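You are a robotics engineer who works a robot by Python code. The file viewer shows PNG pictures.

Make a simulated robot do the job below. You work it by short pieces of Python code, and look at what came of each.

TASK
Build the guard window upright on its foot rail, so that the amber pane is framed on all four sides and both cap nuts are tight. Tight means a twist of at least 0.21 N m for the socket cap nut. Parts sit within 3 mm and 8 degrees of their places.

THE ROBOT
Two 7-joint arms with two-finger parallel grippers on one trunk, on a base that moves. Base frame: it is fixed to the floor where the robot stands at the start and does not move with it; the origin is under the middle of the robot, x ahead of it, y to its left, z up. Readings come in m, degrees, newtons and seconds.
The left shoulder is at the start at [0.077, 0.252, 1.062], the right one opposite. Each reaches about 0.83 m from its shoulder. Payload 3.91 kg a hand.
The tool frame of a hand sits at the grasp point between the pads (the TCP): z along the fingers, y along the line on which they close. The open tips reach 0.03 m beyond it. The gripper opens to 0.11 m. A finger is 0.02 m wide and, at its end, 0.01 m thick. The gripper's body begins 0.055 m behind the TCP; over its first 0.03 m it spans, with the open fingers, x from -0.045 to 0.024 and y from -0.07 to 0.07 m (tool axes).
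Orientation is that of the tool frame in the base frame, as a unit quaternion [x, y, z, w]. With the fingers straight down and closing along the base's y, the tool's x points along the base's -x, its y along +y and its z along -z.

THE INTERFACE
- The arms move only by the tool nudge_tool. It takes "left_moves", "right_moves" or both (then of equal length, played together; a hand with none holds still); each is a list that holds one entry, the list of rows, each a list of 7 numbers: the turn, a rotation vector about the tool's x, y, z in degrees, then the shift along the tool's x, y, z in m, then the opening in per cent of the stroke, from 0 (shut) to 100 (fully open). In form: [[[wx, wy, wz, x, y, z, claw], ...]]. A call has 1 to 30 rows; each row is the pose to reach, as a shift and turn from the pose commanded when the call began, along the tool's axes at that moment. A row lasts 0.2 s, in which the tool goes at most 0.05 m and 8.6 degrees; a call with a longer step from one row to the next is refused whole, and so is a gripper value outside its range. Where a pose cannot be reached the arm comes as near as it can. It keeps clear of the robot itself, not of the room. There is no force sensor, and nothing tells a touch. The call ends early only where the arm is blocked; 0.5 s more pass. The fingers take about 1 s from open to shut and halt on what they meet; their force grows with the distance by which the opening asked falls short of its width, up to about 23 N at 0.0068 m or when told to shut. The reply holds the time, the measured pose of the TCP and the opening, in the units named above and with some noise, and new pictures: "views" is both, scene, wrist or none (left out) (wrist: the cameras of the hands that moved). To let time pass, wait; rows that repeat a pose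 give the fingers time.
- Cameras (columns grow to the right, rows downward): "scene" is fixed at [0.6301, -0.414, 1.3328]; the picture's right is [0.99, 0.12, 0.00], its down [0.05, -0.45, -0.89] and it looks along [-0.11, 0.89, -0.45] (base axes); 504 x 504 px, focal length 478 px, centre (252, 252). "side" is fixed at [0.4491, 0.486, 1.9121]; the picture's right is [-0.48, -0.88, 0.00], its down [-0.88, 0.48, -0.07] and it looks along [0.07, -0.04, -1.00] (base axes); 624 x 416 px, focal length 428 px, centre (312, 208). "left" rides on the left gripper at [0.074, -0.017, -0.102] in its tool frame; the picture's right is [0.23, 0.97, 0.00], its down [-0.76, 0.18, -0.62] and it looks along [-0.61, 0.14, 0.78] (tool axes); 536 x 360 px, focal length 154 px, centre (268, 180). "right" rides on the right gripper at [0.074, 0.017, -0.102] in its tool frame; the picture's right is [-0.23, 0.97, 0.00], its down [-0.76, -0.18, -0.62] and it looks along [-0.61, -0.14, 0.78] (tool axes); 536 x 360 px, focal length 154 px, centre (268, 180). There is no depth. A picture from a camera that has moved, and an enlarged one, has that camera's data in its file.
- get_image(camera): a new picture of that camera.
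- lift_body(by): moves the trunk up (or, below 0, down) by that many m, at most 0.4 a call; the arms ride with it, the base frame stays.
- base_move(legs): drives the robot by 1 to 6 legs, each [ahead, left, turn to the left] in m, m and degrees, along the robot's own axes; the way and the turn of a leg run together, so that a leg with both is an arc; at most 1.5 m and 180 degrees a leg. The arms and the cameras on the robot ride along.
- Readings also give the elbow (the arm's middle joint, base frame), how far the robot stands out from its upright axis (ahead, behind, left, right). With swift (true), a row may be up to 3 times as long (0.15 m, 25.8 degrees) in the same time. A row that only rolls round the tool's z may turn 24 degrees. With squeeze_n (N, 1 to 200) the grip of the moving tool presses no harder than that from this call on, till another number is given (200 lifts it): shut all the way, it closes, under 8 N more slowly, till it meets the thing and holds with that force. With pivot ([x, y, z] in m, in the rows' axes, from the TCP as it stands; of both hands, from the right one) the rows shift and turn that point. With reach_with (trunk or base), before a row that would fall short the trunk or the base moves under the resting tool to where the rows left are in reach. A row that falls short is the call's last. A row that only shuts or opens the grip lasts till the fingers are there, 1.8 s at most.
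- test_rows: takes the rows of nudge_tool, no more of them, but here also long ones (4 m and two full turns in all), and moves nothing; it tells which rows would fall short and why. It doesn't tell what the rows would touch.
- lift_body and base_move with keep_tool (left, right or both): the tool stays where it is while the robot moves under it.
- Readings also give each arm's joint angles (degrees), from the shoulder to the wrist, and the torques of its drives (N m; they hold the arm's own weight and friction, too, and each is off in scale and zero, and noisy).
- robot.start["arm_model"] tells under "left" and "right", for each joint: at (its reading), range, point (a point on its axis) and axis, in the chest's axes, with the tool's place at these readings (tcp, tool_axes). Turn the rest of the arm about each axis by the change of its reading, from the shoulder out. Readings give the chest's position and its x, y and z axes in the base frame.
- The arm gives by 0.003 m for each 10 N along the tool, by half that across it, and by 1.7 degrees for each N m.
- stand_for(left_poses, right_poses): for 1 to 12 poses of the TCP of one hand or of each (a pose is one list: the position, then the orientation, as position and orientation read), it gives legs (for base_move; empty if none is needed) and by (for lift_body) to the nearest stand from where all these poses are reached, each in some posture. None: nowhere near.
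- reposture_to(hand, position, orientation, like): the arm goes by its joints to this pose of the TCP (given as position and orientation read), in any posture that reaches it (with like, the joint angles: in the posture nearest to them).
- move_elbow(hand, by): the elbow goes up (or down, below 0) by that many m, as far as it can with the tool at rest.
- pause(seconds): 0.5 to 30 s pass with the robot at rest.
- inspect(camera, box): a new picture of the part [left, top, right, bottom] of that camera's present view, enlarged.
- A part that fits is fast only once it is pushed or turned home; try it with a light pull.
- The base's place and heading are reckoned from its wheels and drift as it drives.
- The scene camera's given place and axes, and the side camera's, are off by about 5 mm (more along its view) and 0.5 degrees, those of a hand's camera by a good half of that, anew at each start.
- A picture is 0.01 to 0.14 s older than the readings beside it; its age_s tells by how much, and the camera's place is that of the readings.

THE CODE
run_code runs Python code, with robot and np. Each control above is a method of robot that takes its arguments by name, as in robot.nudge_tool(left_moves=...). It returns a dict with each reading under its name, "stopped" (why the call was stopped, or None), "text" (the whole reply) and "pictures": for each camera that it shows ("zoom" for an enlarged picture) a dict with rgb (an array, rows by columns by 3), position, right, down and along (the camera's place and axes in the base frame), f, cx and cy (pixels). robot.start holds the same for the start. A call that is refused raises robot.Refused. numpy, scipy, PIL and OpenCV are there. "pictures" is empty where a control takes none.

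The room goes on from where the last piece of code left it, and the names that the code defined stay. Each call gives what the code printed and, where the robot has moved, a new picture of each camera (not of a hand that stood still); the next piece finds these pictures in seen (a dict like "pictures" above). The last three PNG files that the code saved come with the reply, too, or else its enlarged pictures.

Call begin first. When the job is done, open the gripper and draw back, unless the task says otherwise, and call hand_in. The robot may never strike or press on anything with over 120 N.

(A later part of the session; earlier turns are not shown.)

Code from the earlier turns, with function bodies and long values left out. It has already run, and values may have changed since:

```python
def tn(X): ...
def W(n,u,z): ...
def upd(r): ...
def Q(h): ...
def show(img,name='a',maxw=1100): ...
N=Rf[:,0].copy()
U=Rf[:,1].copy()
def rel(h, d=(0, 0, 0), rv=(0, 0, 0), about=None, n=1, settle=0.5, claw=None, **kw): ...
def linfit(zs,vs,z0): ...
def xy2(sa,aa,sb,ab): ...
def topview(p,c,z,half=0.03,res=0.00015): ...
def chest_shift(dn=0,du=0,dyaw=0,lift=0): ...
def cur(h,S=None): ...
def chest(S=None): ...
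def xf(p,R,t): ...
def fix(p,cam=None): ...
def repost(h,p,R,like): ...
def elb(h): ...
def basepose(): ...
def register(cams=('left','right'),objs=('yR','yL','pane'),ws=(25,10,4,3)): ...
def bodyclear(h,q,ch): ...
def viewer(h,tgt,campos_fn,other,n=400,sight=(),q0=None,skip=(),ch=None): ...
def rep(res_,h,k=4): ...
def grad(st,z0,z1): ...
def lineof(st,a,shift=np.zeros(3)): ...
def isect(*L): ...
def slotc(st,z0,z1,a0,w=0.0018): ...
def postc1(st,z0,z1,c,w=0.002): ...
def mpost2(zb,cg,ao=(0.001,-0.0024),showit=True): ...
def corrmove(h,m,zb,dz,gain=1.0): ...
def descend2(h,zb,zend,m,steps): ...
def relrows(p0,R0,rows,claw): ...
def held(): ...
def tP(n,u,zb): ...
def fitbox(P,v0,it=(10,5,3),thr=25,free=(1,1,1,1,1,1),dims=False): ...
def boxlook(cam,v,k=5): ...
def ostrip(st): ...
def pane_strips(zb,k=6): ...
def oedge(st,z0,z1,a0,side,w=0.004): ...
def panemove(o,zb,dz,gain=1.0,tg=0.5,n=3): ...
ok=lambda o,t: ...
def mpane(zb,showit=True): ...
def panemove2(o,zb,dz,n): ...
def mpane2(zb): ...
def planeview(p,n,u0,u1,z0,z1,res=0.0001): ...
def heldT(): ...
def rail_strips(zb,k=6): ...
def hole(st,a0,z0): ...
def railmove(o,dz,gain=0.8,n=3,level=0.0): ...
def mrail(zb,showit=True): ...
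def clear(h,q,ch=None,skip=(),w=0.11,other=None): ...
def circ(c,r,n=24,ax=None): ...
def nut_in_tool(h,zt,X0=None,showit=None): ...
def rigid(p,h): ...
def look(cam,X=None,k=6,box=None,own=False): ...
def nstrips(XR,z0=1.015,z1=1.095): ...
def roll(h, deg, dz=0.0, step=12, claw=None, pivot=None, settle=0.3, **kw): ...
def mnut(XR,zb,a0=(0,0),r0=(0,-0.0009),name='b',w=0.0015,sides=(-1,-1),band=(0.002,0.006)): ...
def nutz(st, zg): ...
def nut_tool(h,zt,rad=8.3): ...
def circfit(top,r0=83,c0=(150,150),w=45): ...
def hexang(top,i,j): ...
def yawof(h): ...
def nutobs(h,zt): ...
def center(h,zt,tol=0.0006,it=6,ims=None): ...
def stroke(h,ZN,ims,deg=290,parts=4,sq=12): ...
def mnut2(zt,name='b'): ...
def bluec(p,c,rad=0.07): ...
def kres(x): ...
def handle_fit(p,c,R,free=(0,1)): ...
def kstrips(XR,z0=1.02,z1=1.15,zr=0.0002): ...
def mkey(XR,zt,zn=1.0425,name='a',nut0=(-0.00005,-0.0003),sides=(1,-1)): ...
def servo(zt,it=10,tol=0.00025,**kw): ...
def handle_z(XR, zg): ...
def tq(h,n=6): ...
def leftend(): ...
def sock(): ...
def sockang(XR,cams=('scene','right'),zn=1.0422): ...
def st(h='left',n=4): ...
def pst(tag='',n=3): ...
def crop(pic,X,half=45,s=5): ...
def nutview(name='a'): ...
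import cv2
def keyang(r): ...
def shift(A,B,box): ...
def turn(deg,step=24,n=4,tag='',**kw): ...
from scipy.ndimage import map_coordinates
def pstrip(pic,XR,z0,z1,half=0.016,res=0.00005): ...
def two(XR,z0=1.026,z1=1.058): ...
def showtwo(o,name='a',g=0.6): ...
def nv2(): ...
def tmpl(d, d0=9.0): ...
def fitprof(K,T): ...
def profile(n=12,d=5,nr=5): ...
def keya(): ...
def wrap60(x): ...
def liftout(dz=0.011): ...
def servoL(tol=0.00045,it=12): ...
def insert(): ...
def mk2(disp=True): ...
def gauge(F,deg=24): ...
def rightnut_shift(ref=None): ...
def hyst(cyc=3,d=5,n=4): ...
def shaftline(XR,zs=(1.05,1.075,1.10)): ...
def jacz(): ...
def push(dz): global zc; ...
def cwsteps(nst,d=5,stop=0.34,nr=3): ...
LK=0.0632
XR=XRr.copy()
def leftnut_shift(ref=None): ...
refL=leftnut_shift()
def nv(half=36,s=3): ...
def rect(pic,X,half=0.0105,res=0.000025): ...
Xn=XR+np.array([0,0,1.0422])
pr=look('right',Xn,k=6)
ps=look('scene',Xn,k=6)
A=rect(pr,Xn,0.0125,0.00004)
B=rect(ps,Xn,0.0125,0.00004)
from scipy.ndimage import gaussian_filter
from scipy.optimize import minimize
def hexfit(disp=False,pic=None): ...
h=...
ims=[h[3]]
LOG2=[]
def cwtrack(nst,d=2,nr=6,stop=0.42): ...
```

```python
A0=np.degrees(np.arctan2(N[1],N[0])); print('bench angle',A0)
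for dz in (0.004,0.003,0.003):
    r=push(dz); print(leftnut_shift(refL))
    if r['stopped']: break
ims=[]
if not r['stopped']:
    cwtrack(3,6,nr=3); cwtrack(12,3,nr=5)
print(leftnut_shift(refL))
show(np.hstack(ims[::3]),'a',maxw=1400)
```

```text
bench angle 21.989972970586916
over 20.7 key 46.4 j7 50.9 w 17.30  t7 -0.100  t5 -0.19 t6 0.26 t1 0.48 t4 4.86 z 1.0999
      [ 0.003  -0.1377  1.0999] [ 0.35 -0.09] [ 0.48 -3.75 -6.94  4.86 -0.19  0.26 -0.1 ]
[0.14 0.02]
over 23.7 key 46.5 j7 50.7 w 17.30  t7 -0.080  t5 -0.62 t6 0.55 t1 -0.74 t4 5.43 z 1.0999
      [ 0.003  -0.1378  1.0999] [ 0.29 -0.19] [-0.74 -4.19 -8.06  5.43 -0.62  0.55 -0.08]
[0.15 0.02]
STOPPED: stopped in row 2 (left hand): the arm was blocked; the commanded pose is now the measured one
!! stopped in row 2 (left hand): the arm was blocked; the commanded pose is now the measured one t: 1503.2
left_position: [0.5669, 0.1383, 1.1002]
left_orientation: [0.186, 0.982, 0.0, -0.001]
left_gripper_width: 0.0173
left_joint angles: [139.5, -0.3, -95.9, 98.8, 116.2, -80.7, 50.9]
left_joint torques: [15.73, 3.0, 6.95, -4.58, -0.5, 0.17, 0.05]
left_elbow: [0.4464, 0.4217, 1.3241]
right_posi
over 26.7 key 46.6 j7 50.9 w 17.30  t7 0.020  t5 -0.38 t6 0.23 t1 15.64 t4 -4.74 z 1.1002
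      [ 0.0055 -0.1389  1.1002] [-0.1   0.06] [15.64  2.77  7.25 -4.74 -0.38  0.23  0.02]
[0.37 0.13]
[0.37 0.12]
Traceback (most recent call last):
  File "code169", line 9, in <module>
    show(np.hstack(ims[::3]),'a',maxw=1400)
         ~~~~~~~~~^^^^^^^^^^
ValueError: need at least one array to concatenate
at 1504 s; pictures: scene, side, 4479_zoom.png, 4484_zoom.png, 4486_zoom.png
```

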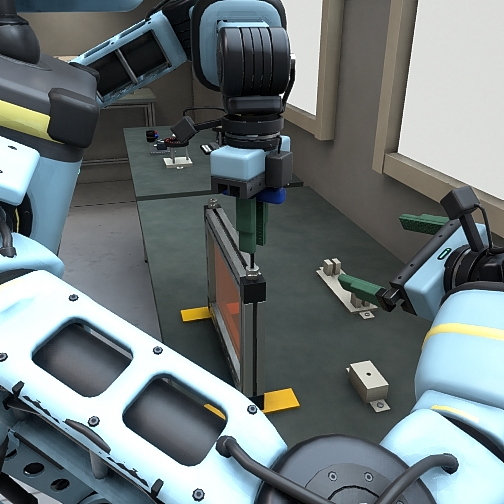

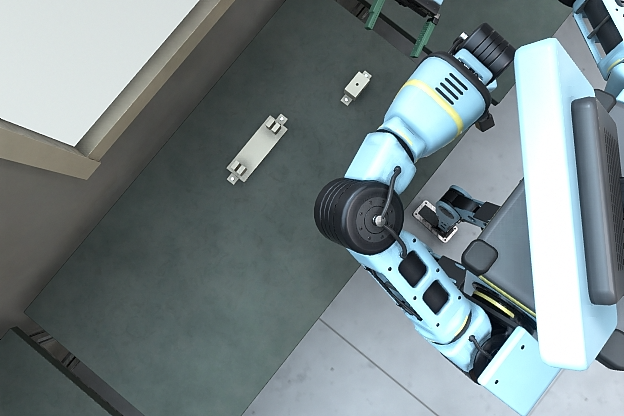

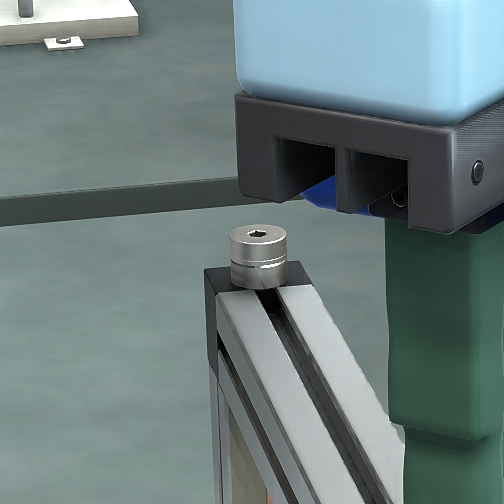

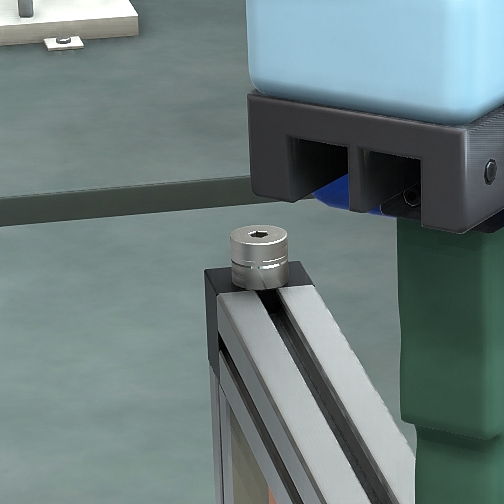

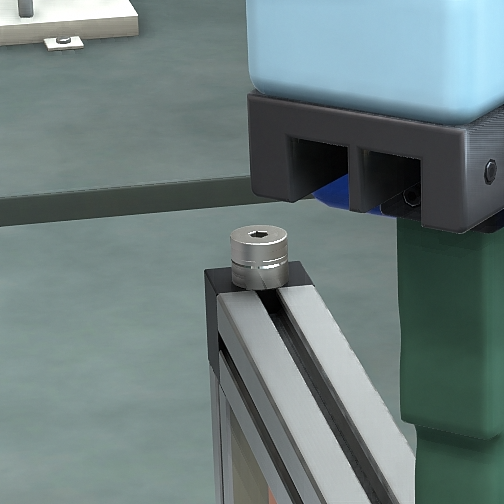

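```python
XRr=W(0.0045,-0.1368,0); XR=XRr.copy()
zc=1.1002; ZPALM=1.1002
h=hexfit(); print(h[:3], keya())
for dz in (0.006,0.006,0.006):
    r=push(dz)
    if r['stopped']: break
refL=leftnut_shift()
TH={'th':50.0,'last':None}
def track(nst,d,nr=5,log=None,stop=0.42,quiet=False):
    if TH['last'] is None: TH['last']=hexfit()[0]
    for i in range(nst):
        j=Q('left')[6]
        if (d>0 and j-d<-165) or (d<0 and j-d>165): print('j7 end'); break
        r=upd(robot.nudge_tool(left_moves=[[[0,0,d,0,0,0,0]]]))
        if r['stopped']: print('!!',r['stopped']); return False
        upd(robot.pause(seconds=0.5)); s=st('left',nr); h=hexfit()
        TH['th']+=wrap60(TH['last']-h[0]); TH['last']=h[0]
        tw=-(s['T'][6]-0.022); F=(15.7-s['T'][0])/0.292; relA=wrap60(h[0]-A0-keya())
        if log is not None: log.append((TH['th'],relA,tw,F,d))
        print('theta %6.1f rel %5.1f (q %.3f) twist %6.3f F %.0f w %.1f t5 %.2f t6 %.2f j7 %.0f'%(TH['th'],relA,h[1],tw,F,s['w']*1000,s['T'][4],s['T'][5],s['j7']))
        if abs(tw)>stop or s['w']>0.020: return False
    return True
M1=[]
if not r['stopped']: track(18,-6,nr=4,log=M1)
print(leftnut_shift(refL))
```

```text
(np.float64(31.55560636385583), np.float64(0.10704089253667028), np.float64(2.8060955094319335)) 46.562819475739474
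over 6.0 key 46.6 j7 50.8 w 17.30  t7 0.025  t5 -0.61 t6 0.46 t1 11.66 t4 -2.35 z 1.1002
      [ 0.0052 -0.1388  1.1002] [ 0.13 -0.22] [11.66  1.06  3.16 -2.35 -0.61  0.46  0.02]
over 12.0 key 46.4 j7 51.1 w 17.30  t7 0.080  t5 -0.25 t6 0.77 t1 6.90 t4 0.76 z 1.0999
      [ 0.0056 -0.1382  1.0999] [ 0.48 -0.31] [ 6.9  -0.98 -0.55  0.76 -0.25  0.76  0.08]
over 18.0 key 46.5 j7 51.2 w 17.30  t7 0.050  t5 -0.22 t6 0.97 t1 2.59 t4 3.10 z 1.0999
      [ 0.0054 -0.1383  1.0999] [ 0.52 -0.47] [ 2.6  -3.01 -4.22  3.1  -0.22  0.97  0.05]
theta   48.1 rel  19.0 (q 0.113) twist -0.085 F 45 w 17.3 t5 -0.08 t6 0.82 j7 57
theta   45.4 rel  15.4 (q 0.110) twist -0.140 F 45 w 17.3 t5 -0.06 t6 0.94 j7 62
theta   44.0 rel  11.1 (q 0.112) twist -0.128 F 45 w 17.3 t5 -0.03 t6 0.96 j7 68
theta   43.3 rel   5.5 (q 0.109) twist -0.148 F 46 w 17.3 t5 0.10 t6 0.88 j7 74
theta   43.3 rel  -0.2 (q 0.109) twist -0.195 F 46 w 17.3 t5 -0.12 t6 0.64 j7 79
theta   43.9 rel  -7.1 (q 0.112) twist -0.188 F 46 w 17.3 t5 -0.07 t6 0.92 j7 85
theta   43.3 rel -12.3 (q 0.114) twist -0.191 F 46 w 17.3 t5 0.04 t6 1.01 j7 90
theta   38.1 rel -13.3 (q 0.107) twist -0.178 F 46 w 17.3 t5 -0.03 t6 1.03 j7 96
theta   30.3 rel -11.7 (q 0.113) twist -0.148 F 47 w 17.3 t5 -0.10 t6 1.04 j7 101
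theta   24.3 rel -11.4 (q 0.118) twist -0.103 F 50 w 17.3 t5 -0.05 t6 1.05 j7 106
theta   13.4 rel  -6.8 (q 0.118) twist -0.096 F 50 w 17.3 t5 0.28 t6 0.92 j7 112
theta   12.1 rel -11.2 (q 0.113) twist -0.086 F 50 w 17.3 t5 -0.14 t6 1.06 j7 118
theta    4.4 rel  -9.6 (q 0.118) twist -0.058 F 51 w 17.3 t5 0.25 t6 1.04 j7 123
theta   -0.1 rel -11.2 (q 0.110) twist -0.041 F 48 w 17.3 t5 -0.03 t6 1.14 j7 128
theta   -4.7 rel -12.6 (q 0.114) twist -0.058 F 49 w 17.3 t5 0.14 t6 1.02 j7 134
theta  -14.7 rel  -8.8 (q 0.109) twist -0.066 F 48 w 17.3 t5 -0.15 t6 1.02 j7 139
theta  -17.4 rel -11.8 (q 0.107) twist -0.048 F 48 w 17.3 t5 -0.17 t6 1.08 j7 144
theta  -27.5 rel  -7.6 (q 0.117) twist -0.031 F 50 w 17.3 t5 -0.19 t6 1.18 j7 149
[-0.01  0.17]
at 1566 s; pictures: scene, left, side, 4638_zoom.png, 4646_zoom.png, 4648_zoom.png
```

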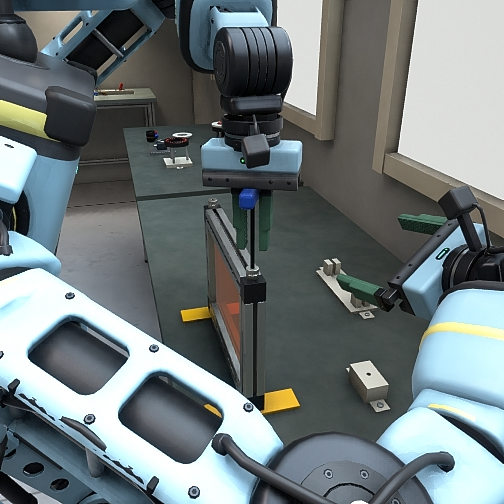

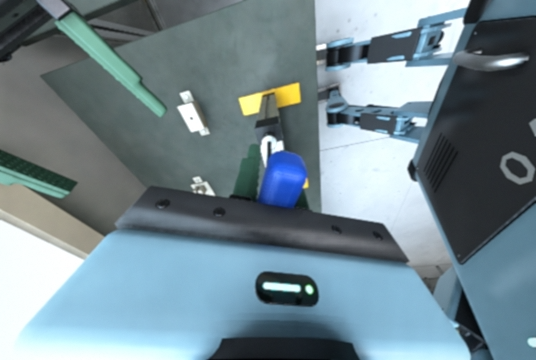

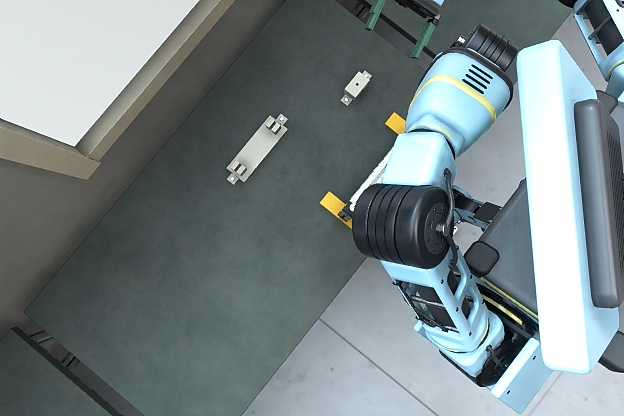

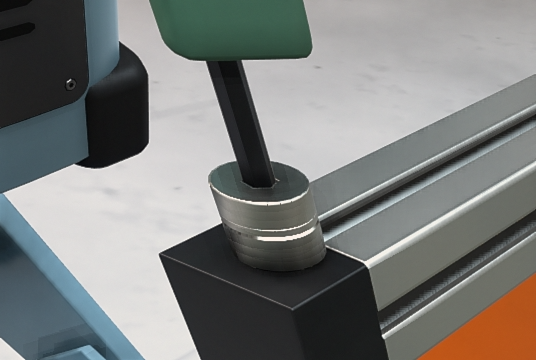

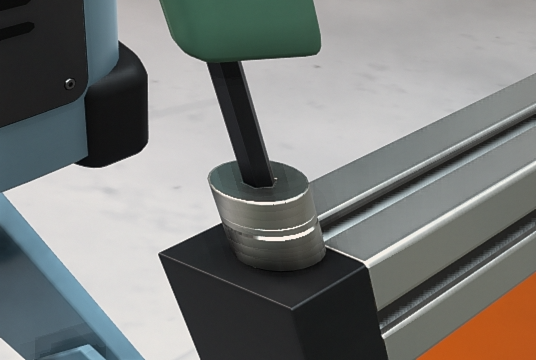

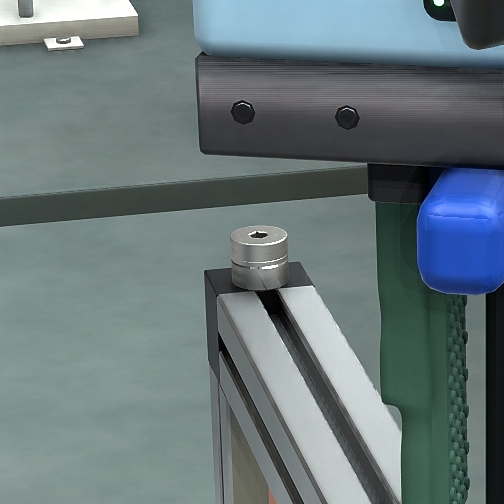

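```python
for dz in (-0.006,-0.006,-0.004): push(dz)
M2=[]
for k in range(17):
    ok=track(1,5,nr=6,log=M2)
    if not ok or M2[-1][1]>23: break
print(leftnut_shift(refL))
```

```text
over 12.0 key 34.4 j7 149.1 w 17.30  t7 0.040  t5 -0.06 t6 1.25 t1 5.64 t4 0.30 z 1.0998
      [ 0.0065 -0.1384  1.0998] [ 0.34 -0.24] [ 5.64 -1.25  0.48  0.3  -0.06  1.25  0.04]
over 6.0 key 34.3 j7 149.1 w 17.30  t7 0.010  t5 -0.18 t6 0.44 t1 10.06 t4 -2.83 z 1.0998
      [ 0.0065 -0.1381  1.0998] [ 0.23 -0.28] [10.06  2.27  2.72 -2.83 -0.18  0.44  0.01]
over 2.0 key 34.2 j7 149.0 w 17.30  t7 0.020  t5 -0.16 t6 0.29 t1 12.67 t4 -4.97 z 1.0999
      [ 0.0065 -0.1382  1.0999] [ 0.08 -0.21] [12.67  3.66  4.48 -4.97 -0.16  0.29  0.02]
theta  -24.6 rel  -5.6 (q 0.111) twist -0.015 F 10 w 17.3 t5 -0.06 t6 0.65 j7 145
theta  -15.6 rel  -9.7 (q 0.116) twist  0.012 F 10 w 17.3 t5 -0.14 t6 0.23 j7 141
theta   -8.7 rel -11.5 (q 0.112) twist  0.019 F 10 w 17.3 t5 -0.13 t6 0.21 j7 136
theta   -7.6 rel  -7.8 (q 0.115) twist -0.013 F 10 w 17.3 t5 -0.17 t6 0.25 j7 132
theta   -4.4 rel  -6.0 (q 0.115) twist -0.003 F 10 w 17.3 t5 -0.07 t6 0.21 j7 128
theta    4.8 rel -10.2 (q 0.116) twist  0.009 F 9 w 17.3 t5 -0.18 t6 0.26 j7 123
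theta   -0.2 rel  -0.1 (q 0.116) twist -0.011 F 9 w 17.3 t5 -0.10 t6 0.24 j7 118
theta    3.5 rel   1.3 (q 0.117) twist  0.004 F 8 w 17.3 t5 -0.19 t6 0.18 j7 114
theta    4.1 rel   5.6 (q 0.119) twist  0.002 F 7 w 17.3 t5 -0.21 t6 0.22 j7 110
theta    8.3 rel   6.4 (q 0.117) twist  0.000 F 8 w 17.3 t5 -0.12 t6 0.25 j7 105
theta   13.7 rel   5.9 (q 0.114) twist  0.044 F 7 w 17.3 t5 -0.25 t6 0.14 j7 100
theta   18.0 rel   6.5 (q 0.115) twist  0.052 F 8 w 17.3 t5 -0.13 t6 0.25 j7 96
theta   18.2 rel  11.3 (q 0.113) twist  0.072 F 7 w 17.3 t5 -0.20 t6 0.19 j7 92
theta   24.0 rel  10.2 (q 0.116) twist  0.055 F 8 w 17.3 t5 -0.09 t6 0.23 j7 87
theta   25.0 rel  14.6 (q 0.113) twist  0.084 F 6 w 17.3 t5 -0.18 t6 0.20 j7 82
theta   30.8 rel  13.7 (q 0.107) twist  0.079 F 6 w 17.3 t5 -0.16 t6 0.22 j7 78
theta   33.2 rel  16.3 (q 0.103) twist  0.049 F 7 w 17.3 t5 -0.13 t6 0.17 j7 73
[0.02 0.2 ]
at 1641 s; pictures: scene, left, side, 4818_zoom.png, 4828_zoom.png, 4830_zoom.png
```

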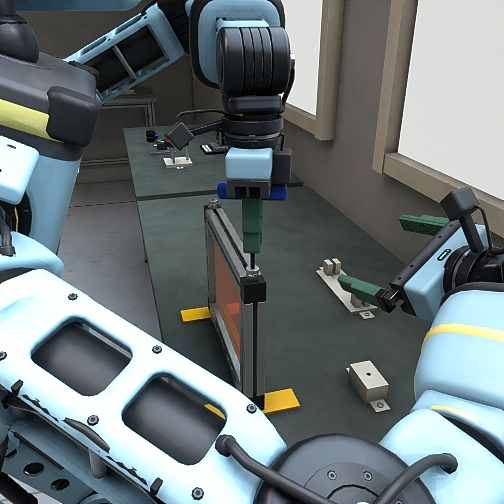

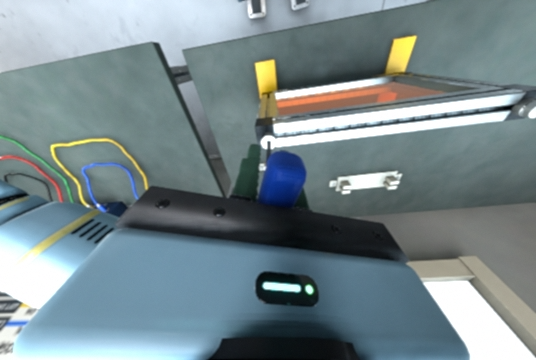

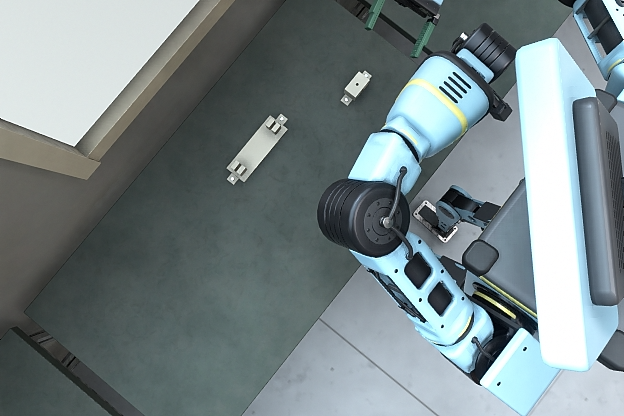

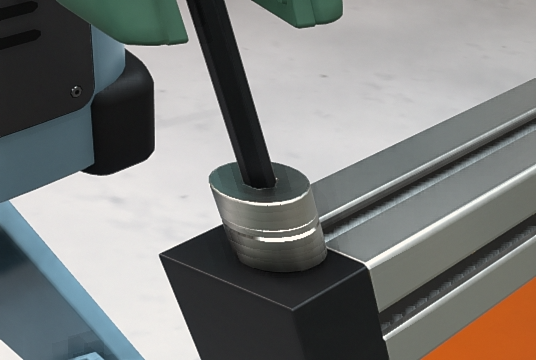

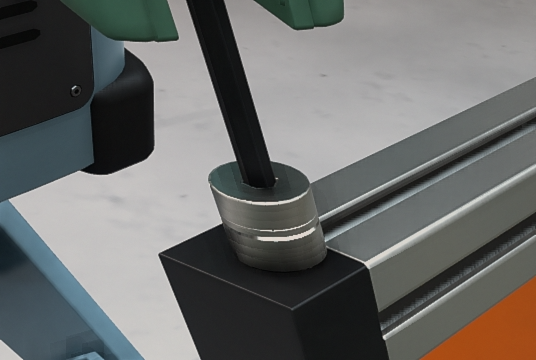

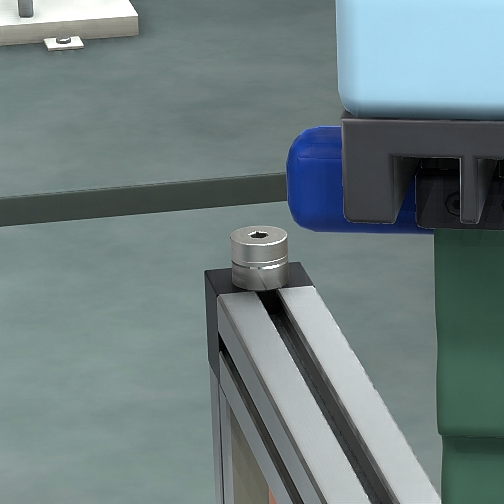

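```python
for dz in (0.006,0.006,0.005,0.003):
    r=push(dz)
    if r['stopped']: break
M3=[]
if not r['stopped']:
    for k in range(14):
        ok=track(1,4,nr=6,log=M3)
        if not ok or M3[-1][1]>25 or M3[-1][1]<-20: break
print(leftnut_shift(refL))
```

```text
over 8.0 key  9.4 j7 72.9 w 17.30  t7 -0.015  t5 -0.17 t6 0.46 t1 9.28 t4 -0.57 z 1.0999
      [ 0.006  -0.1386  1.0999] [ 0.34 -0.38] [ 9.28  0.04  1.56 -0.57 -0.18  0.46 -0.02]
over 14.0 key  9.5 j7 73.0 w 17.30  t7 0.040  t5 -0.25 t6 0.79 t1 5.18 t4 2.11 z 1.0998
      [ 0.0057 -0.1387  1.0998] [ 0.52 -0.57] [ 5.18 -1.78 -2.05  2.11 -0.25  0.79  0.04]
over 19.0 key  9.5 j7 73.1 w 17.30  t7 0.005  t5 -0.18 t6 0.50 t1 1.71 t4 3.81 z 1.0998
      [ 0.0056 -0.1385  1.0998] [ 0.73 -0.65] [ 1.72 -2.96 -4.9   3.81 -0.18  0.5   0.01]
over 22.0 key  9.5 j7 73.1 w 17.30  t7 -0.045  t5 -0.12 t6 0.58 t1 -0.39 t4 5.12 z 1.0998
      [ 0.0056 -0.1385  1.0998] [ 0.8 -0.8] [-0.38 -4.28 -6.72  5.12 -0.12  0.58 -0.04]
theta   36.7 rel  16.3 (q 0.105) twist  0.157 F 55 w 17.3 t5 -0.13 t6 0.58 j7 70
theta   38.2 rel  19.0 (q 0.111) twist  0.179 F 55 w 17.3 t5 -0.18 t6 0.60 j7 66
theta   41.5 rel  19.4 (q 0.106) twist  0.199 F 54 w 17.3 t5 -0.24 t6 0.54 j7 62
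theta   46.7 rel  18.5 (q 0.102) twist  0.154 F 55 w 17.3 t5 -0.17 t6 0.50 j7 58
theta   47.9 rel  21.2 (q 0.105) twist  0.150 F 54 w 17.3 t5 -0.20 t6 0.58 j7 55
theta   50.7 rel  22.4 (q 0.106) twist  0.185 F 54 w 17.3 t5 -0.28 t6 0.55 j7 51
theta   50.0 rel  27.3 (q 0.103) twist  0.235 F 51 w 17.3 t5 -0.23 t6 0.36 j7 47
[0.11 0.23]
at 1677 s; pictures: scene, left, side, 4903_zoom.png, 4913_zoom.png, 4915_zoom.png
```

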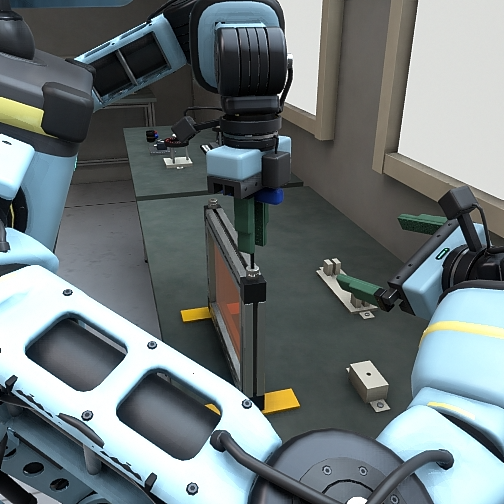

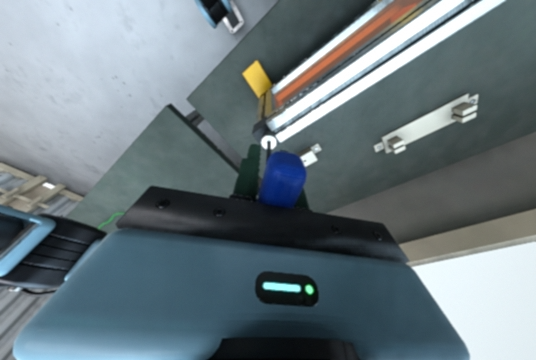

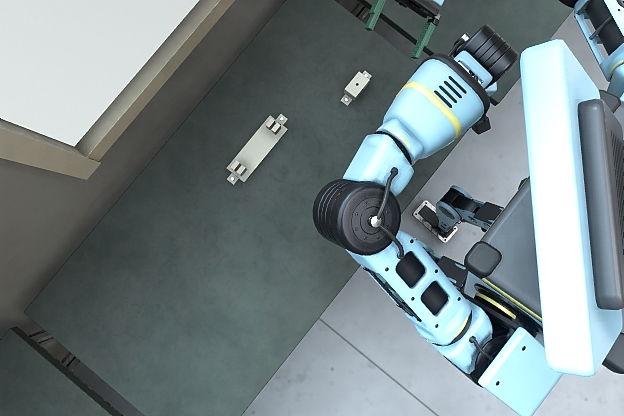

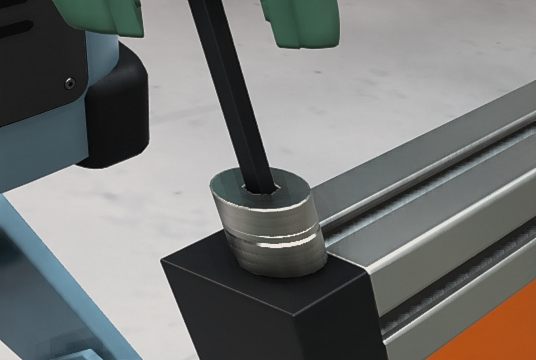

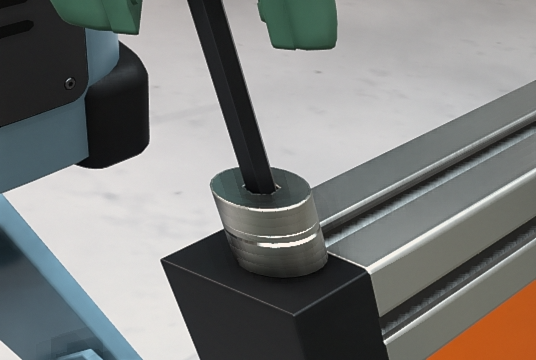

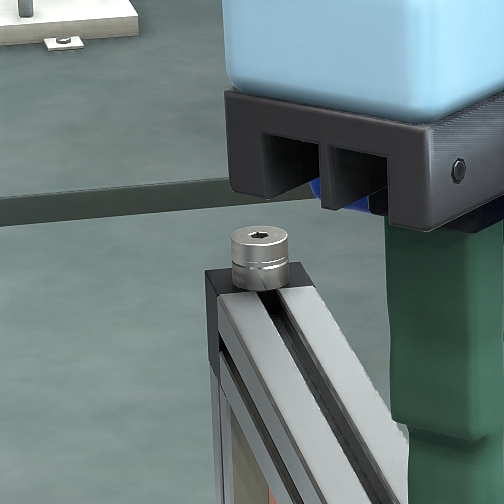

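```python
track(13,5,nr=4,log=M3)
print(leftnut_shift(refL))
```

```text
theta   48.0 rel -25.7 (q 0.104) twist  0.237 F 54 w 17.3 t5 -0.42 t6 1.00 j7 42
theta   53.1 rel -25.6 (q 0.112) twist  0.179 F 51 w 17.3 t5 -0.21 t6 0.42 j7 37
theta   52.2 rel -20.0 (q 0.113) twist  0.175 F 53 w 17.3 t5 -0.16 t6 0.47 j7 33
theta   52.5 rel -15.1 (q 0.114) twist  0.202 F 53 w 17.3 t5 -0.21 t6 0.45 j7 28
theta   52.7 rel -10.1 (q 0.113) twist  0.202 F 54 w 17.3 t5 -0.04 t6 0.40 j7 23
theta   53.3 rel  -6.2 (q 0.110) twist  0.217 F 51 w 17.3 t5 -0.10 t6 0.48 j7 19
theta   52.2 rel  -0.2 (q 0.110) twist  0.234 F 50 w 17.3 t5 -0.18 t6 0.53 j7 14
theta   49.0 rel   8.1 (q 0.031) twist  0.234 F 52 w 17.3 t5 0.01 t6 0.89 j7 9
theta   54.1 rel   7.9 (q 0.107) twist  0.287 F 53 w 17.3 t5 -0.49 t6 0.98 j7 4
theta   56.2 rel  10.9 (q 0.112) twist  0.277 F 50 w 17.3 t5 -0.13 t6 0.37 j7 -1
theta   57.5 rel  14.8 (q 0.114) twist  0.270 F 50 w 17.3 t5 -0.57 t6 0.41 j7 -6
STOPPED: stopped in row 1 (left hand): the arm was blocked; the commanded pose is now the measured one
!! stopped in row 1 (left hand): the arm was blocked; the commanded pose is now the measured one
[0.56 0.43]
at 1713 s; pictures: scene, left, side, 4996_zoom.png, 5004_zoom.png, 5007_zoom.png
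```

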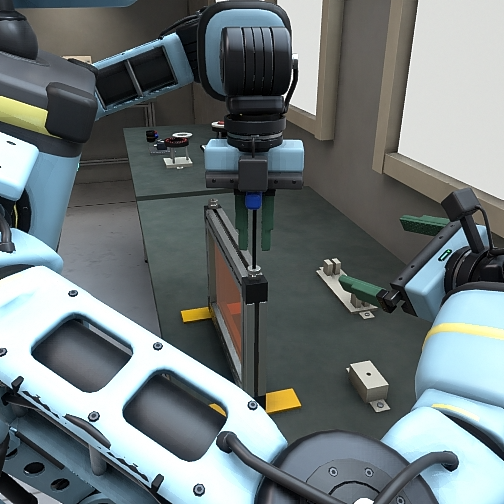

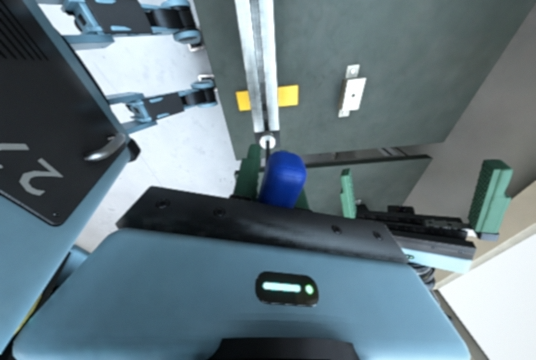

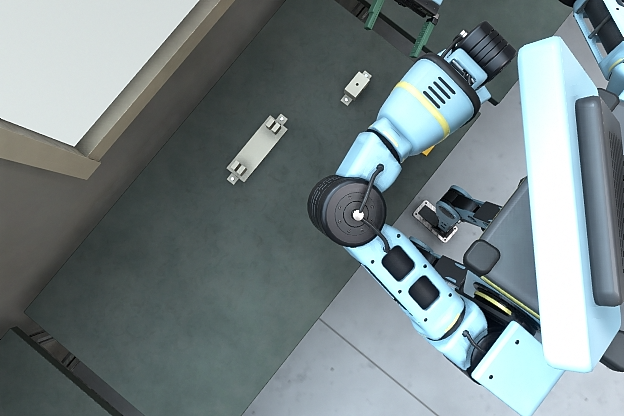

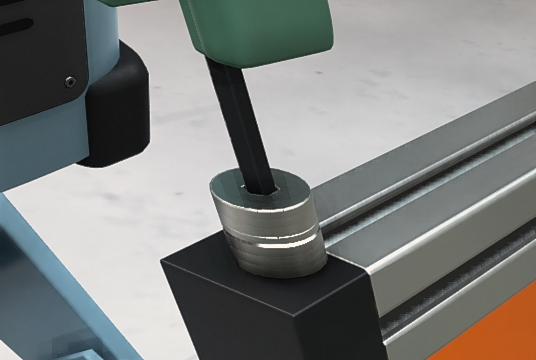

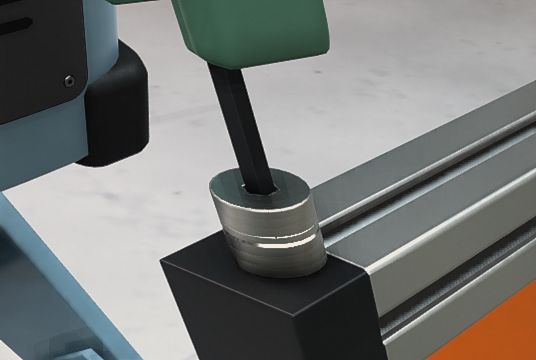

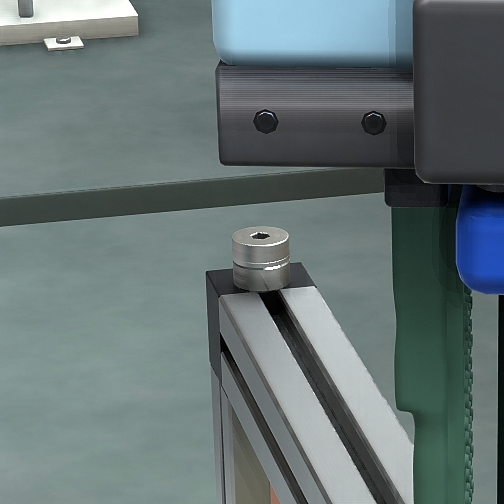

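```python
upd(robot.pause(seconds=0.5)); p,R=cur('left'); print(tn(p),np.degrees([R[:,2]@N,R[:,2]@U]),Q('left')); s=pst('now',3)
XRr=W(0.0072,-0.1378,0); XR=XRr.copy()
o=two(XR); showtwo(o)
h=hexfit(); print(h[:3]); TH['th']+=wrap60(TH['last']-h[0]); TH['last']=h[0]; print(TH, wrap60(h[0]-A0-keya()))
```

```text
[ 0.0064 -0.1386  1.1   ] [ 0.45   -0.4225] [130.5   0.  -89.2  98.8 108.1 -87.5 -10.6]
now key 42.0 j7 -10.6 w 17.30  t7 -0.053  t5 -0.11 t6 -0.02 t1 16.32 t4 -2.94 z 1.1000
(np.float64(21.143261868892964), np.float64(0.11064980160487985), np.float64(2.791381158800133))
{'th': np.float64(60.03374746847843), 'last': np.float64(21.143261868892964)} 17.16891169758614
at 1715 s; pictures: scene, side, a.png
```

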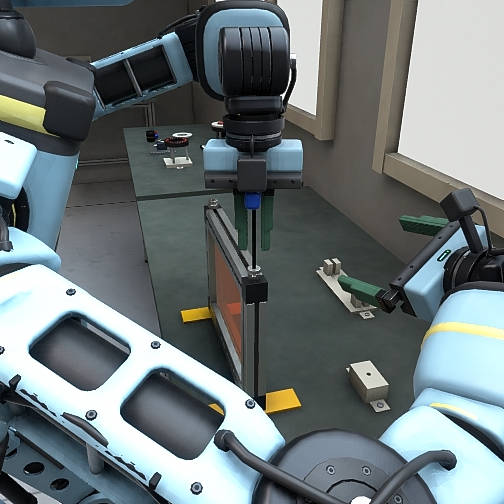

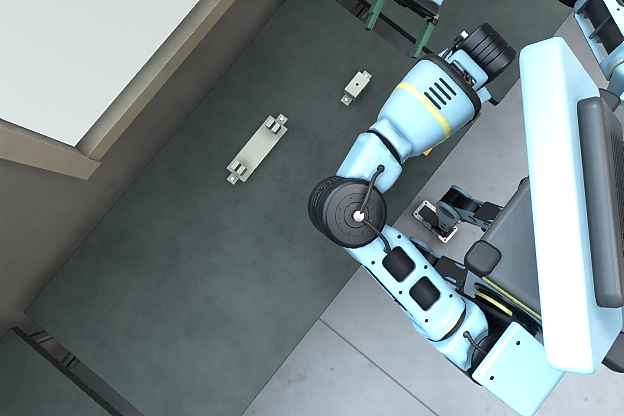

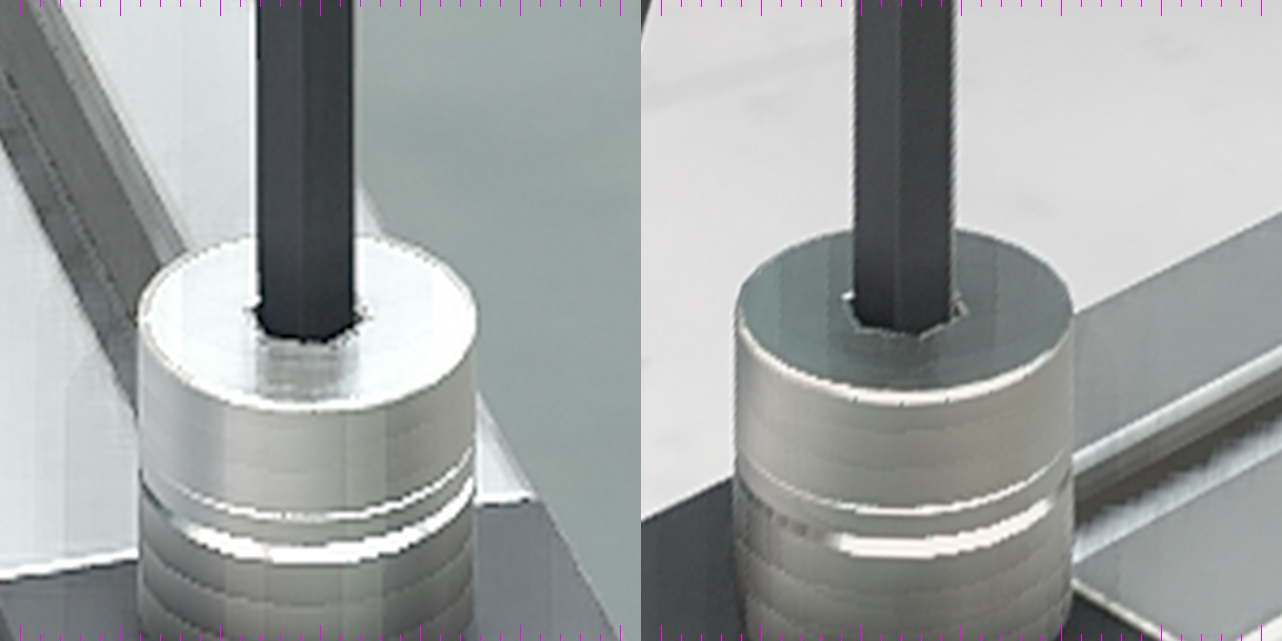

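```python
XRr=W(0.0066,-0.139,0); XR=XRr.copy()
zc=1.100; ZPALM=1.100
for dz in (0.007,0.006,0.006):
    r=push(dz)
    if r['stopped']: break
def fast(deg,step=24):
    k=int(np.ceil(abs(deg)/step-1e-9))
    r=upd(robot.nudge_tool(left_moves=[[[0,0,deg*(j+1)/k,0,0,0,0] for j in range(k)]]))
    print('fast',deg,r['stopped']); upd(robot.pause(seconds=0.5)); s=pst('',3)
    return r
def theta():
    h=hexfit(); TH['th']+=wrap60(TH['last']-h[0]); TH['last']=h[0]
    print('theta %.1f rel %.1f q %.3f'%(TH['th'],wrap60(h[0]-A0-keya()),h[1])); return h
if not r['stopped']:
    r=fast(72); theta()
    if not r['stopped']:
        r=fast(60); theta()
print(leftnut_shift(refL))
```

```text
over 7.0 key 42.1 j7 -10.5 w 17.30  t7 0.000  t5 0.01 t6 0.28 t1 11.12 t4 -0.48 z 1.1000
      [ 0.0068 -0.1404  1.1   ] [ 0.75 -0.79] [11.12 -0.06  2.18 -0.48  0.02  0.28  0.  ]
over 13.0 key 42.1 j7 -10.6 w 17.30  t7 -0.015  t5 -0.34 t6 0.56 t1 6.54 t4 0.85 z 1.0999
      [ 0.0066 -0.1402  1.0999] [ 0.69 -0.94] [ 6.54 -1.2  -1.58  0.86 -0.34  0.56 -0.02]
over 19.0 key 42.1 j7 -10.4 w 17.30  t7 0.070  t5 0.10 t6 0.69 t1 2.89 t4 2.90 z 1.0999
      [ 0.0065 -0.1403  1.0999] [ 0.8  -0.89] [ 2.89 -2.6  -4.82  2.9   0.1   0.69  0.07]
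fast 72 None
 key 30.3 j7 -81.2 w 17.30  t7 -0.250  t5 -0.25 t6 0.77 t1 2.50 t4 2.12 z 1.0989
theta 71.9 rel 17.0 q 0.117
fast 60 None
 key 30.5 j7 -140.0 w 17.30  t7 -0.250  t5 -0.13 t6 0.99 t1 2.57 t4 1.73 z 1.0999
theta 71.1 rel 17.6 q 0.110
[0.55 0.45]
at 1726 s; pictures: scene, left, side, 5035_zoom.png, 5042_zoom.png, 5044_zoom.png
```

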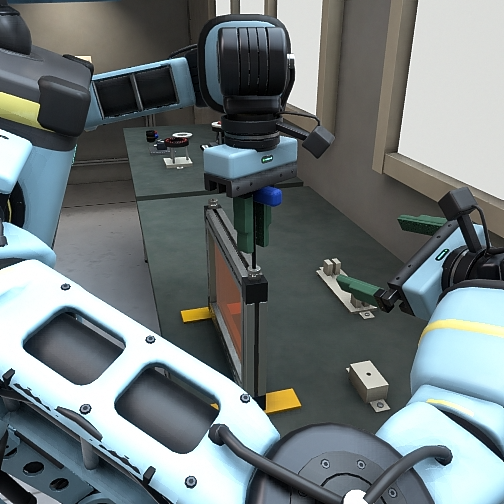

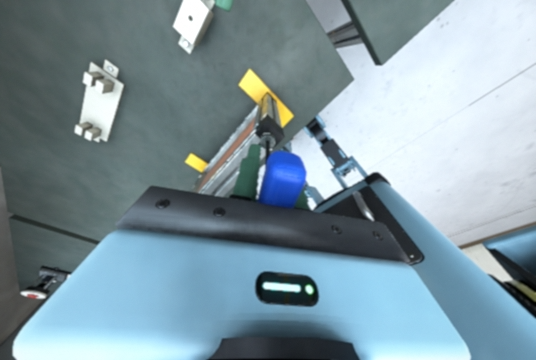

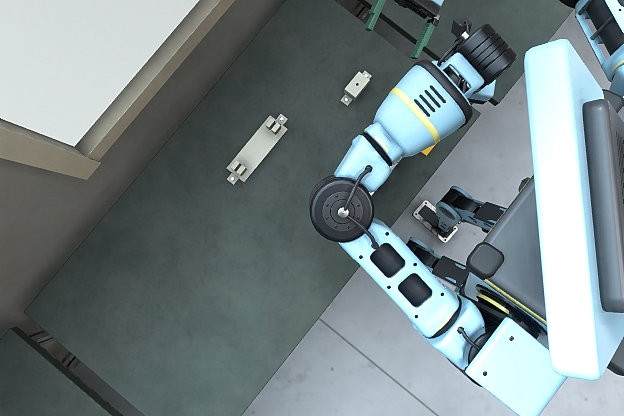

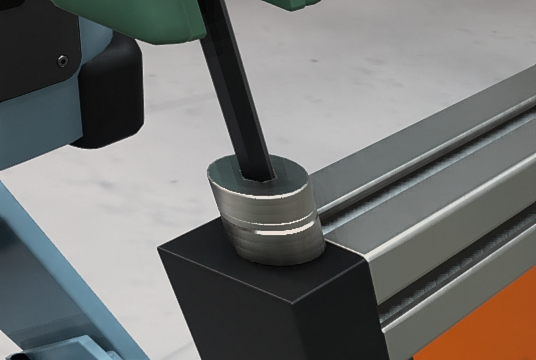

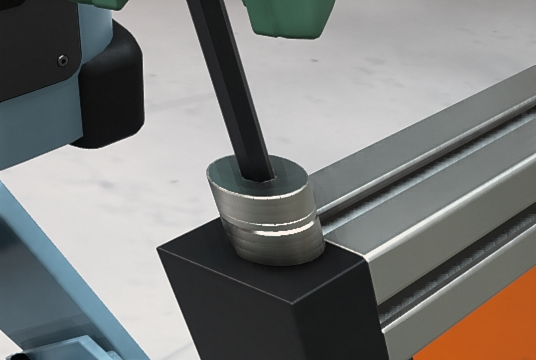

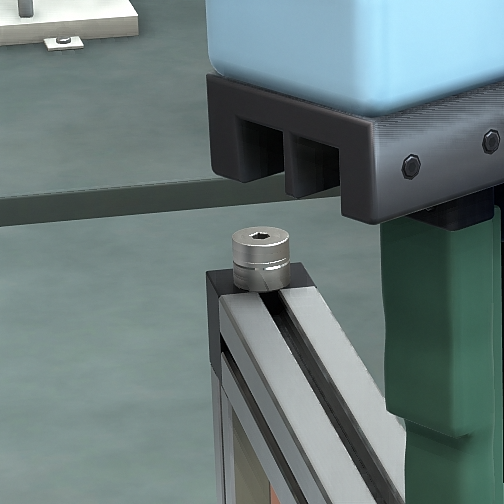

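```python
for dz in (-0.006,-0.006,-0.005): push(dz)
h=theta(); relA=wrap60(h[0]-A0-keya())
turn(-relA,step=6,n=1); h=theta()
push(-0.002); liftout(0.011)
print(sockang(XR)[0],keya())
roll('left',-120); roll('left',-120); upd(robot.pause(seconds=0.5))
p,R=cur('left'); print(tn(p),np.degrees([R[:,2]@N,R[:,2]@U]),keya(),Q('left'))
zt=tn(p)[2]-LK
print(mkey(XR,zt,nut0=(0,-0.0012)))
```

```text
over 13.0 key 30.2 j7 -140.3 w 17.30  t7 -0.200  t5 -0.74 t6 1.19 t1 7.14 t4 0.01 z 1.0999
      [ 0.0053 -0.1388  1.0999] [ 0.61 -0.53] [ 7.14 -1.64 -1.04  0.01 -0.74  1.18 -0.2 ]
over 7.0 key 30.1 j7 -140.2 w 17.30  t7 -0.145  t5 -0.33 t6 0.46 t1 11.29 t4 -0.77 z 1.0999
      [ 0.0054 -0.1387  1.0999] [ 0.61 -0.53] [11.28 -0.03  2.72 -0.76 -0.33  0.46 -0.15]
over 2.0 key 30.1 j7 -140.3 w 17.30  t7 -0.045  t5 -0.41 t6 0.78 t1 14.20 t4 -1.40 z 1.1011
      [ 0.0066 -0.1393  1.1011] [ 0.43 -0.38] [14.2  -0.24  5.78 -1.4  -0.4   0.78 -0.04]
theta 72.6 rel 16.5 q 0.109
 imm w 17.3 t  0.08 key 46.0 j7 -124.5 w 17.30  t7 0.070  t5 -0.33 t6 0.62 t1 14.75 t4 -1.59 z 1.1012
theta 73.3 rel -0.1 q 0.109
over 0.0 key 46.0 j7 -124.5 w 17.30  t7 0.020  t5 -0.42 t6 0.62 t1 16.24 t4 -2.15 z 1.1012
      [ 0.0069 -0.1395  1.1012] [ 0.01 -0.41] [16.24  0.67  7.7  -2.15 -0.42  0.62  0.02]
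[np.float64(49.0), np.float64(47.0)] 46.11450914863909
[ 0.0057 -0.139   1.1081] [ 0.4404 -0.3665] 46.18926231147384 [ 148.7   -2.3 -105.1   98.1  125.9  -71.3  104.4]
nut -0.19(17.1) key -0.27(4.9) | nut -0.56(17.0) key -2.01(4.9) off [-0.501  -1.5099]
[-0.0005 -0.0015]
at 1746 s; pictures: scene, left, side, a.png
```

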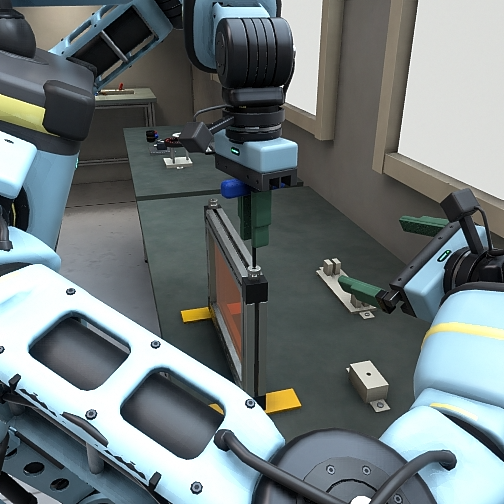

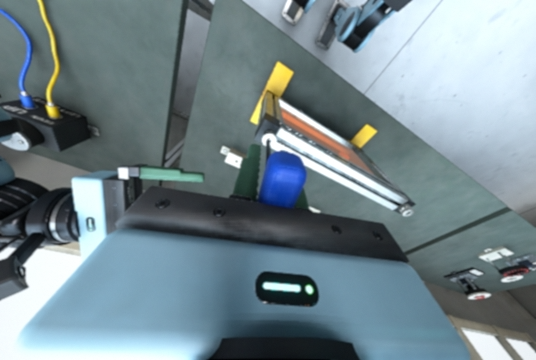

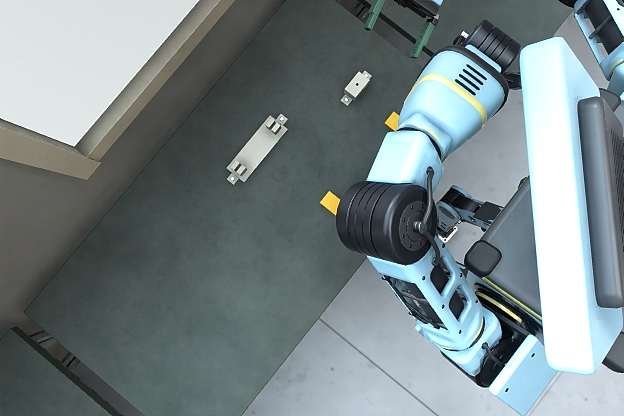

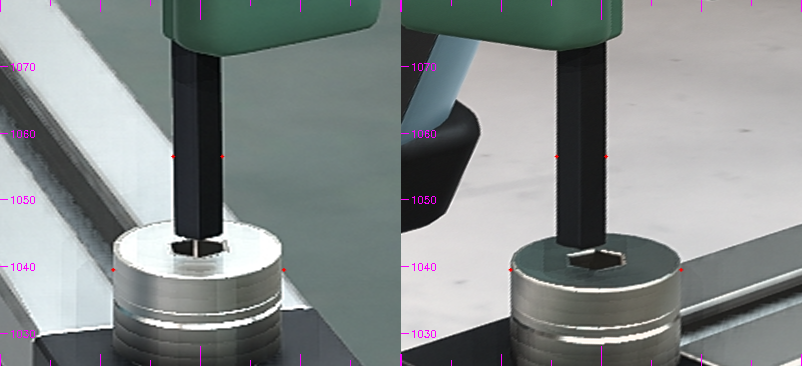

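```python
rel('left',(0,0,0.0015))
zt=tn(cur('left')[0])[2]-LK
servo(zt,nut0=(0,-0.0005),it=8,tol=0.0004)
def insert2():
    global zc,ZPALM
    s0=st('left',3); zc=s0['p'][2]; z=zc
    for i in range(10):
        dz=0.002 if z>1.1035 else 0.001
        rel('left',(0,0,-dz)); zc-=dz; s=st('left',2); d=s['T']-s0['T']; z=s['p'][2]
        print('cmd %.4f z %.4f'%(zc,z),np.round(d,2))
        if d[0]<-0.7 and d[3]>0.3: break
    ZPALM=z; return s0['T'][0],z
T10,z=insert2()
theta()
```

```text
nut -0.21(17.0) key -0.22(4.9) | nut -0.59(16.8) key -1.86(4.9) off [-0.3934 -1.3544]
nut -0.20(17.1) key -0.16(4.9) | nut -0.42(17.2) key -0.91(4.9) off [-0.1103 -0.5615]
nut -0.20(17.1) key -0.23(4.9) | nut -0.67(16.8) key -1.09(4.9) off [-0.1466 -0.4348]
nut -0.20(17.0) key -0.23(4.9) | nut -0.49(17.2) key -1.08(4.9) off [-0.1959 -0.6161]
nut -0.20(17.0) key -0.12(4.9) | nut -0.68(16.6) key -0.01(4.9) off [0.2661 0.6605]
nut -0.19(17.1) key -0.17(4.9) | nut -0.50(17.2) key -1.09(4.9) off [-0.1582 -0.663 ]
nut -0.20(17.0) key -0.06(4.9) | nut -0.51(17.1) key -1.00(4.9) off [-0.0247 -0.6366]
nut -0.20(17.0) key 1.01(4.9) | nut -0.43(17.1) key 0.52(4.9) off [1.2883 0.1165]
cmd 1.1105 z 1.1091 [-0.23  0.56  0.18 -0.03 -0.01 -0.03 -0.01]
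cmd 1.1085 z 1.1079 [-0.16  0.32  0.11 -0.22 -0.03 -0.01 -0.01]
cmd 1.1065 z 1.1069 [-0.25 -0.01  0.31 -0.06 -0.03  0.   -0.02]
cmd 1.1045 z 1.1043 [ 0.02  0.78 -0.16 -0.34 -0.31 -0.2   0.02]
cmd 1.1025 z 1.1025 [ 0.18  0.47  0.54 -0.78 -0.28  0.55 -0.03]
cmd 1.1015 z 1.1011 [-0.08 -0.04  0.12 -0.07 -0.07  0.09 -0.01]
cmd 1.1005 z 1.1003 [-0.63 -0.62  0.55  0.27  0.15  0.58 -0.05]
cmd 1.0995 z 1.1003 [-1.23 -0.38 -0.24  1.02  0.1   0.24 -0.02]
theta 73.7 rel -0.7 q 0.114
at 1772 s; pictures: scene, left, side, a.png
```

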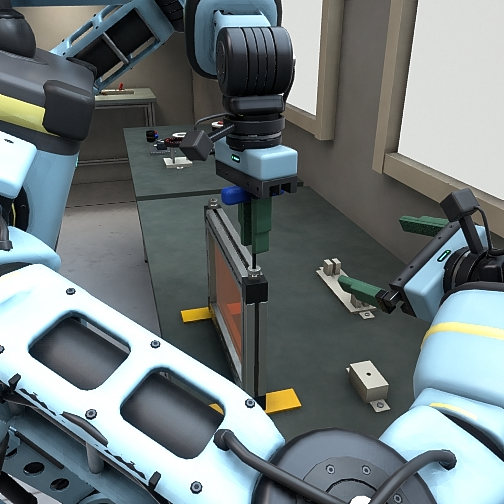

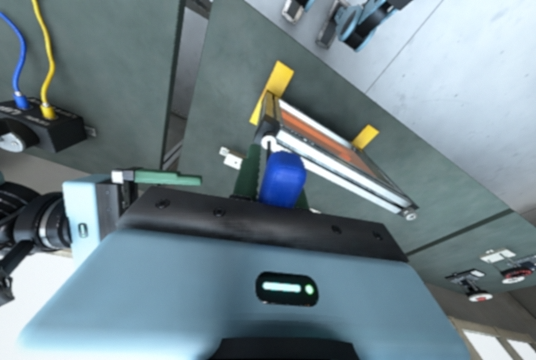

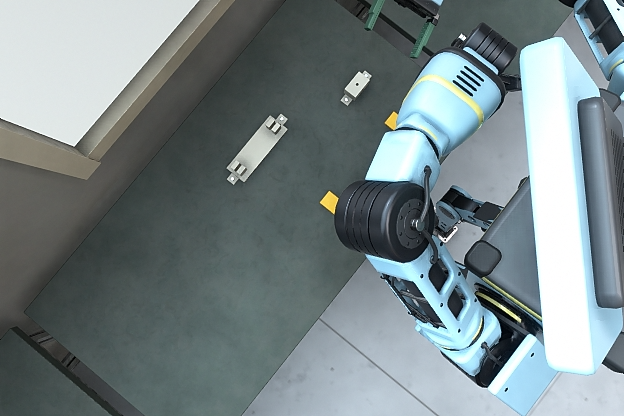

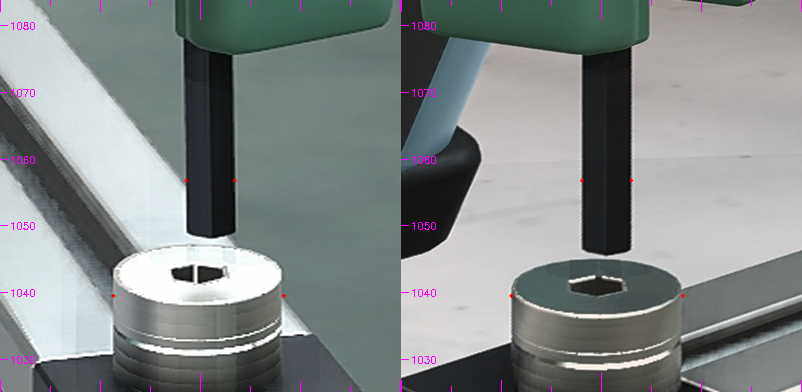

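```python
push(0.005)
refL=leftnut_shift()
TILT={'a':0.0}
def tilt(da,sign=1):
    p,R=cur('left'); rv=R.T@(N*da*sign)
    over=ZPALM-zc
    r=upd(robot.nudge_tool(left_moves=[[[*(rv*0.5),0,0,0,0],[*rv,0,0,0,0]]],pivot=[0,0,float(0.0608-over)]))
    TILT['a']+=da
    if r['stopped']: print('!!',r['stopped'])
    upd(robot.pause(seconds=0.5)); s=st('left',2); p,R=cur('left'); tip=p+R[:,2]*0.0608
    print('tilt %.0f'%TILT['a'],np.round(np.degrees([R[:,2]@N,R[:,2]@U]),1),'mid',np.round(tn(tip),4),'w %.1f'%(s['w']*1000),np.round(s['T'],2))
    return r
tilt(0)
for i in range(4):
    r=tilt(2); print(leftnut_shift(refL))
show(shaftline(XR),'b'); showtwo(two(XR))
```

```text
over 5.8 key 46.2 j7 104.8 w 17.30  t7 0.045  t5 -0.33 t6 0.57 t1 11.27 t4 -3.04 z 1.1003
      [ 0.0068 -0.14    1.1003] [ 0.55 -0.49] [11.27  1.66  3.11 -3.04 -0.32  0.57  0.04]
tilt 0 [ 0.5 -0.5] mid [ 0.0073 -0.1406  1.0395] w 17.3 [10.93  1.6   3.48 -2.48 -0.03  0.43  0.04]
tilt 2 [0.5 1.2] mid [ 0.0077 -0.1412  1.0395] w 17.3 [11.11  1.8   3.22 -2.56 -0.09  0.22  0.03]
[-0.01  0.01]
tilt 4 [0.8 3.2] mid [ 0.0072 -0.14    1.0395] w 17.3 [10.87  1.92  3.66 -2.19  0.29  0.27  0.02]
[-0.01  0.01]
tilt 6 [0.5 5.1] mid [ 0.0066 -0.1406  1.0398] w 17.3 [10.98  2.17  3.56 -2.66  0.02  0.47 -0.02]
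[0.01 0.01]
tilt 8 [0.6 7. ] mid [ 0.0079 -0.1406  1.0394] w 17.3 [10.97  2.44  3.26 -2.36  0.04  0.32  0.  ]
[0.   0.02]
at 1784 s; pictures: scene, left, side, b.png, a.png
```

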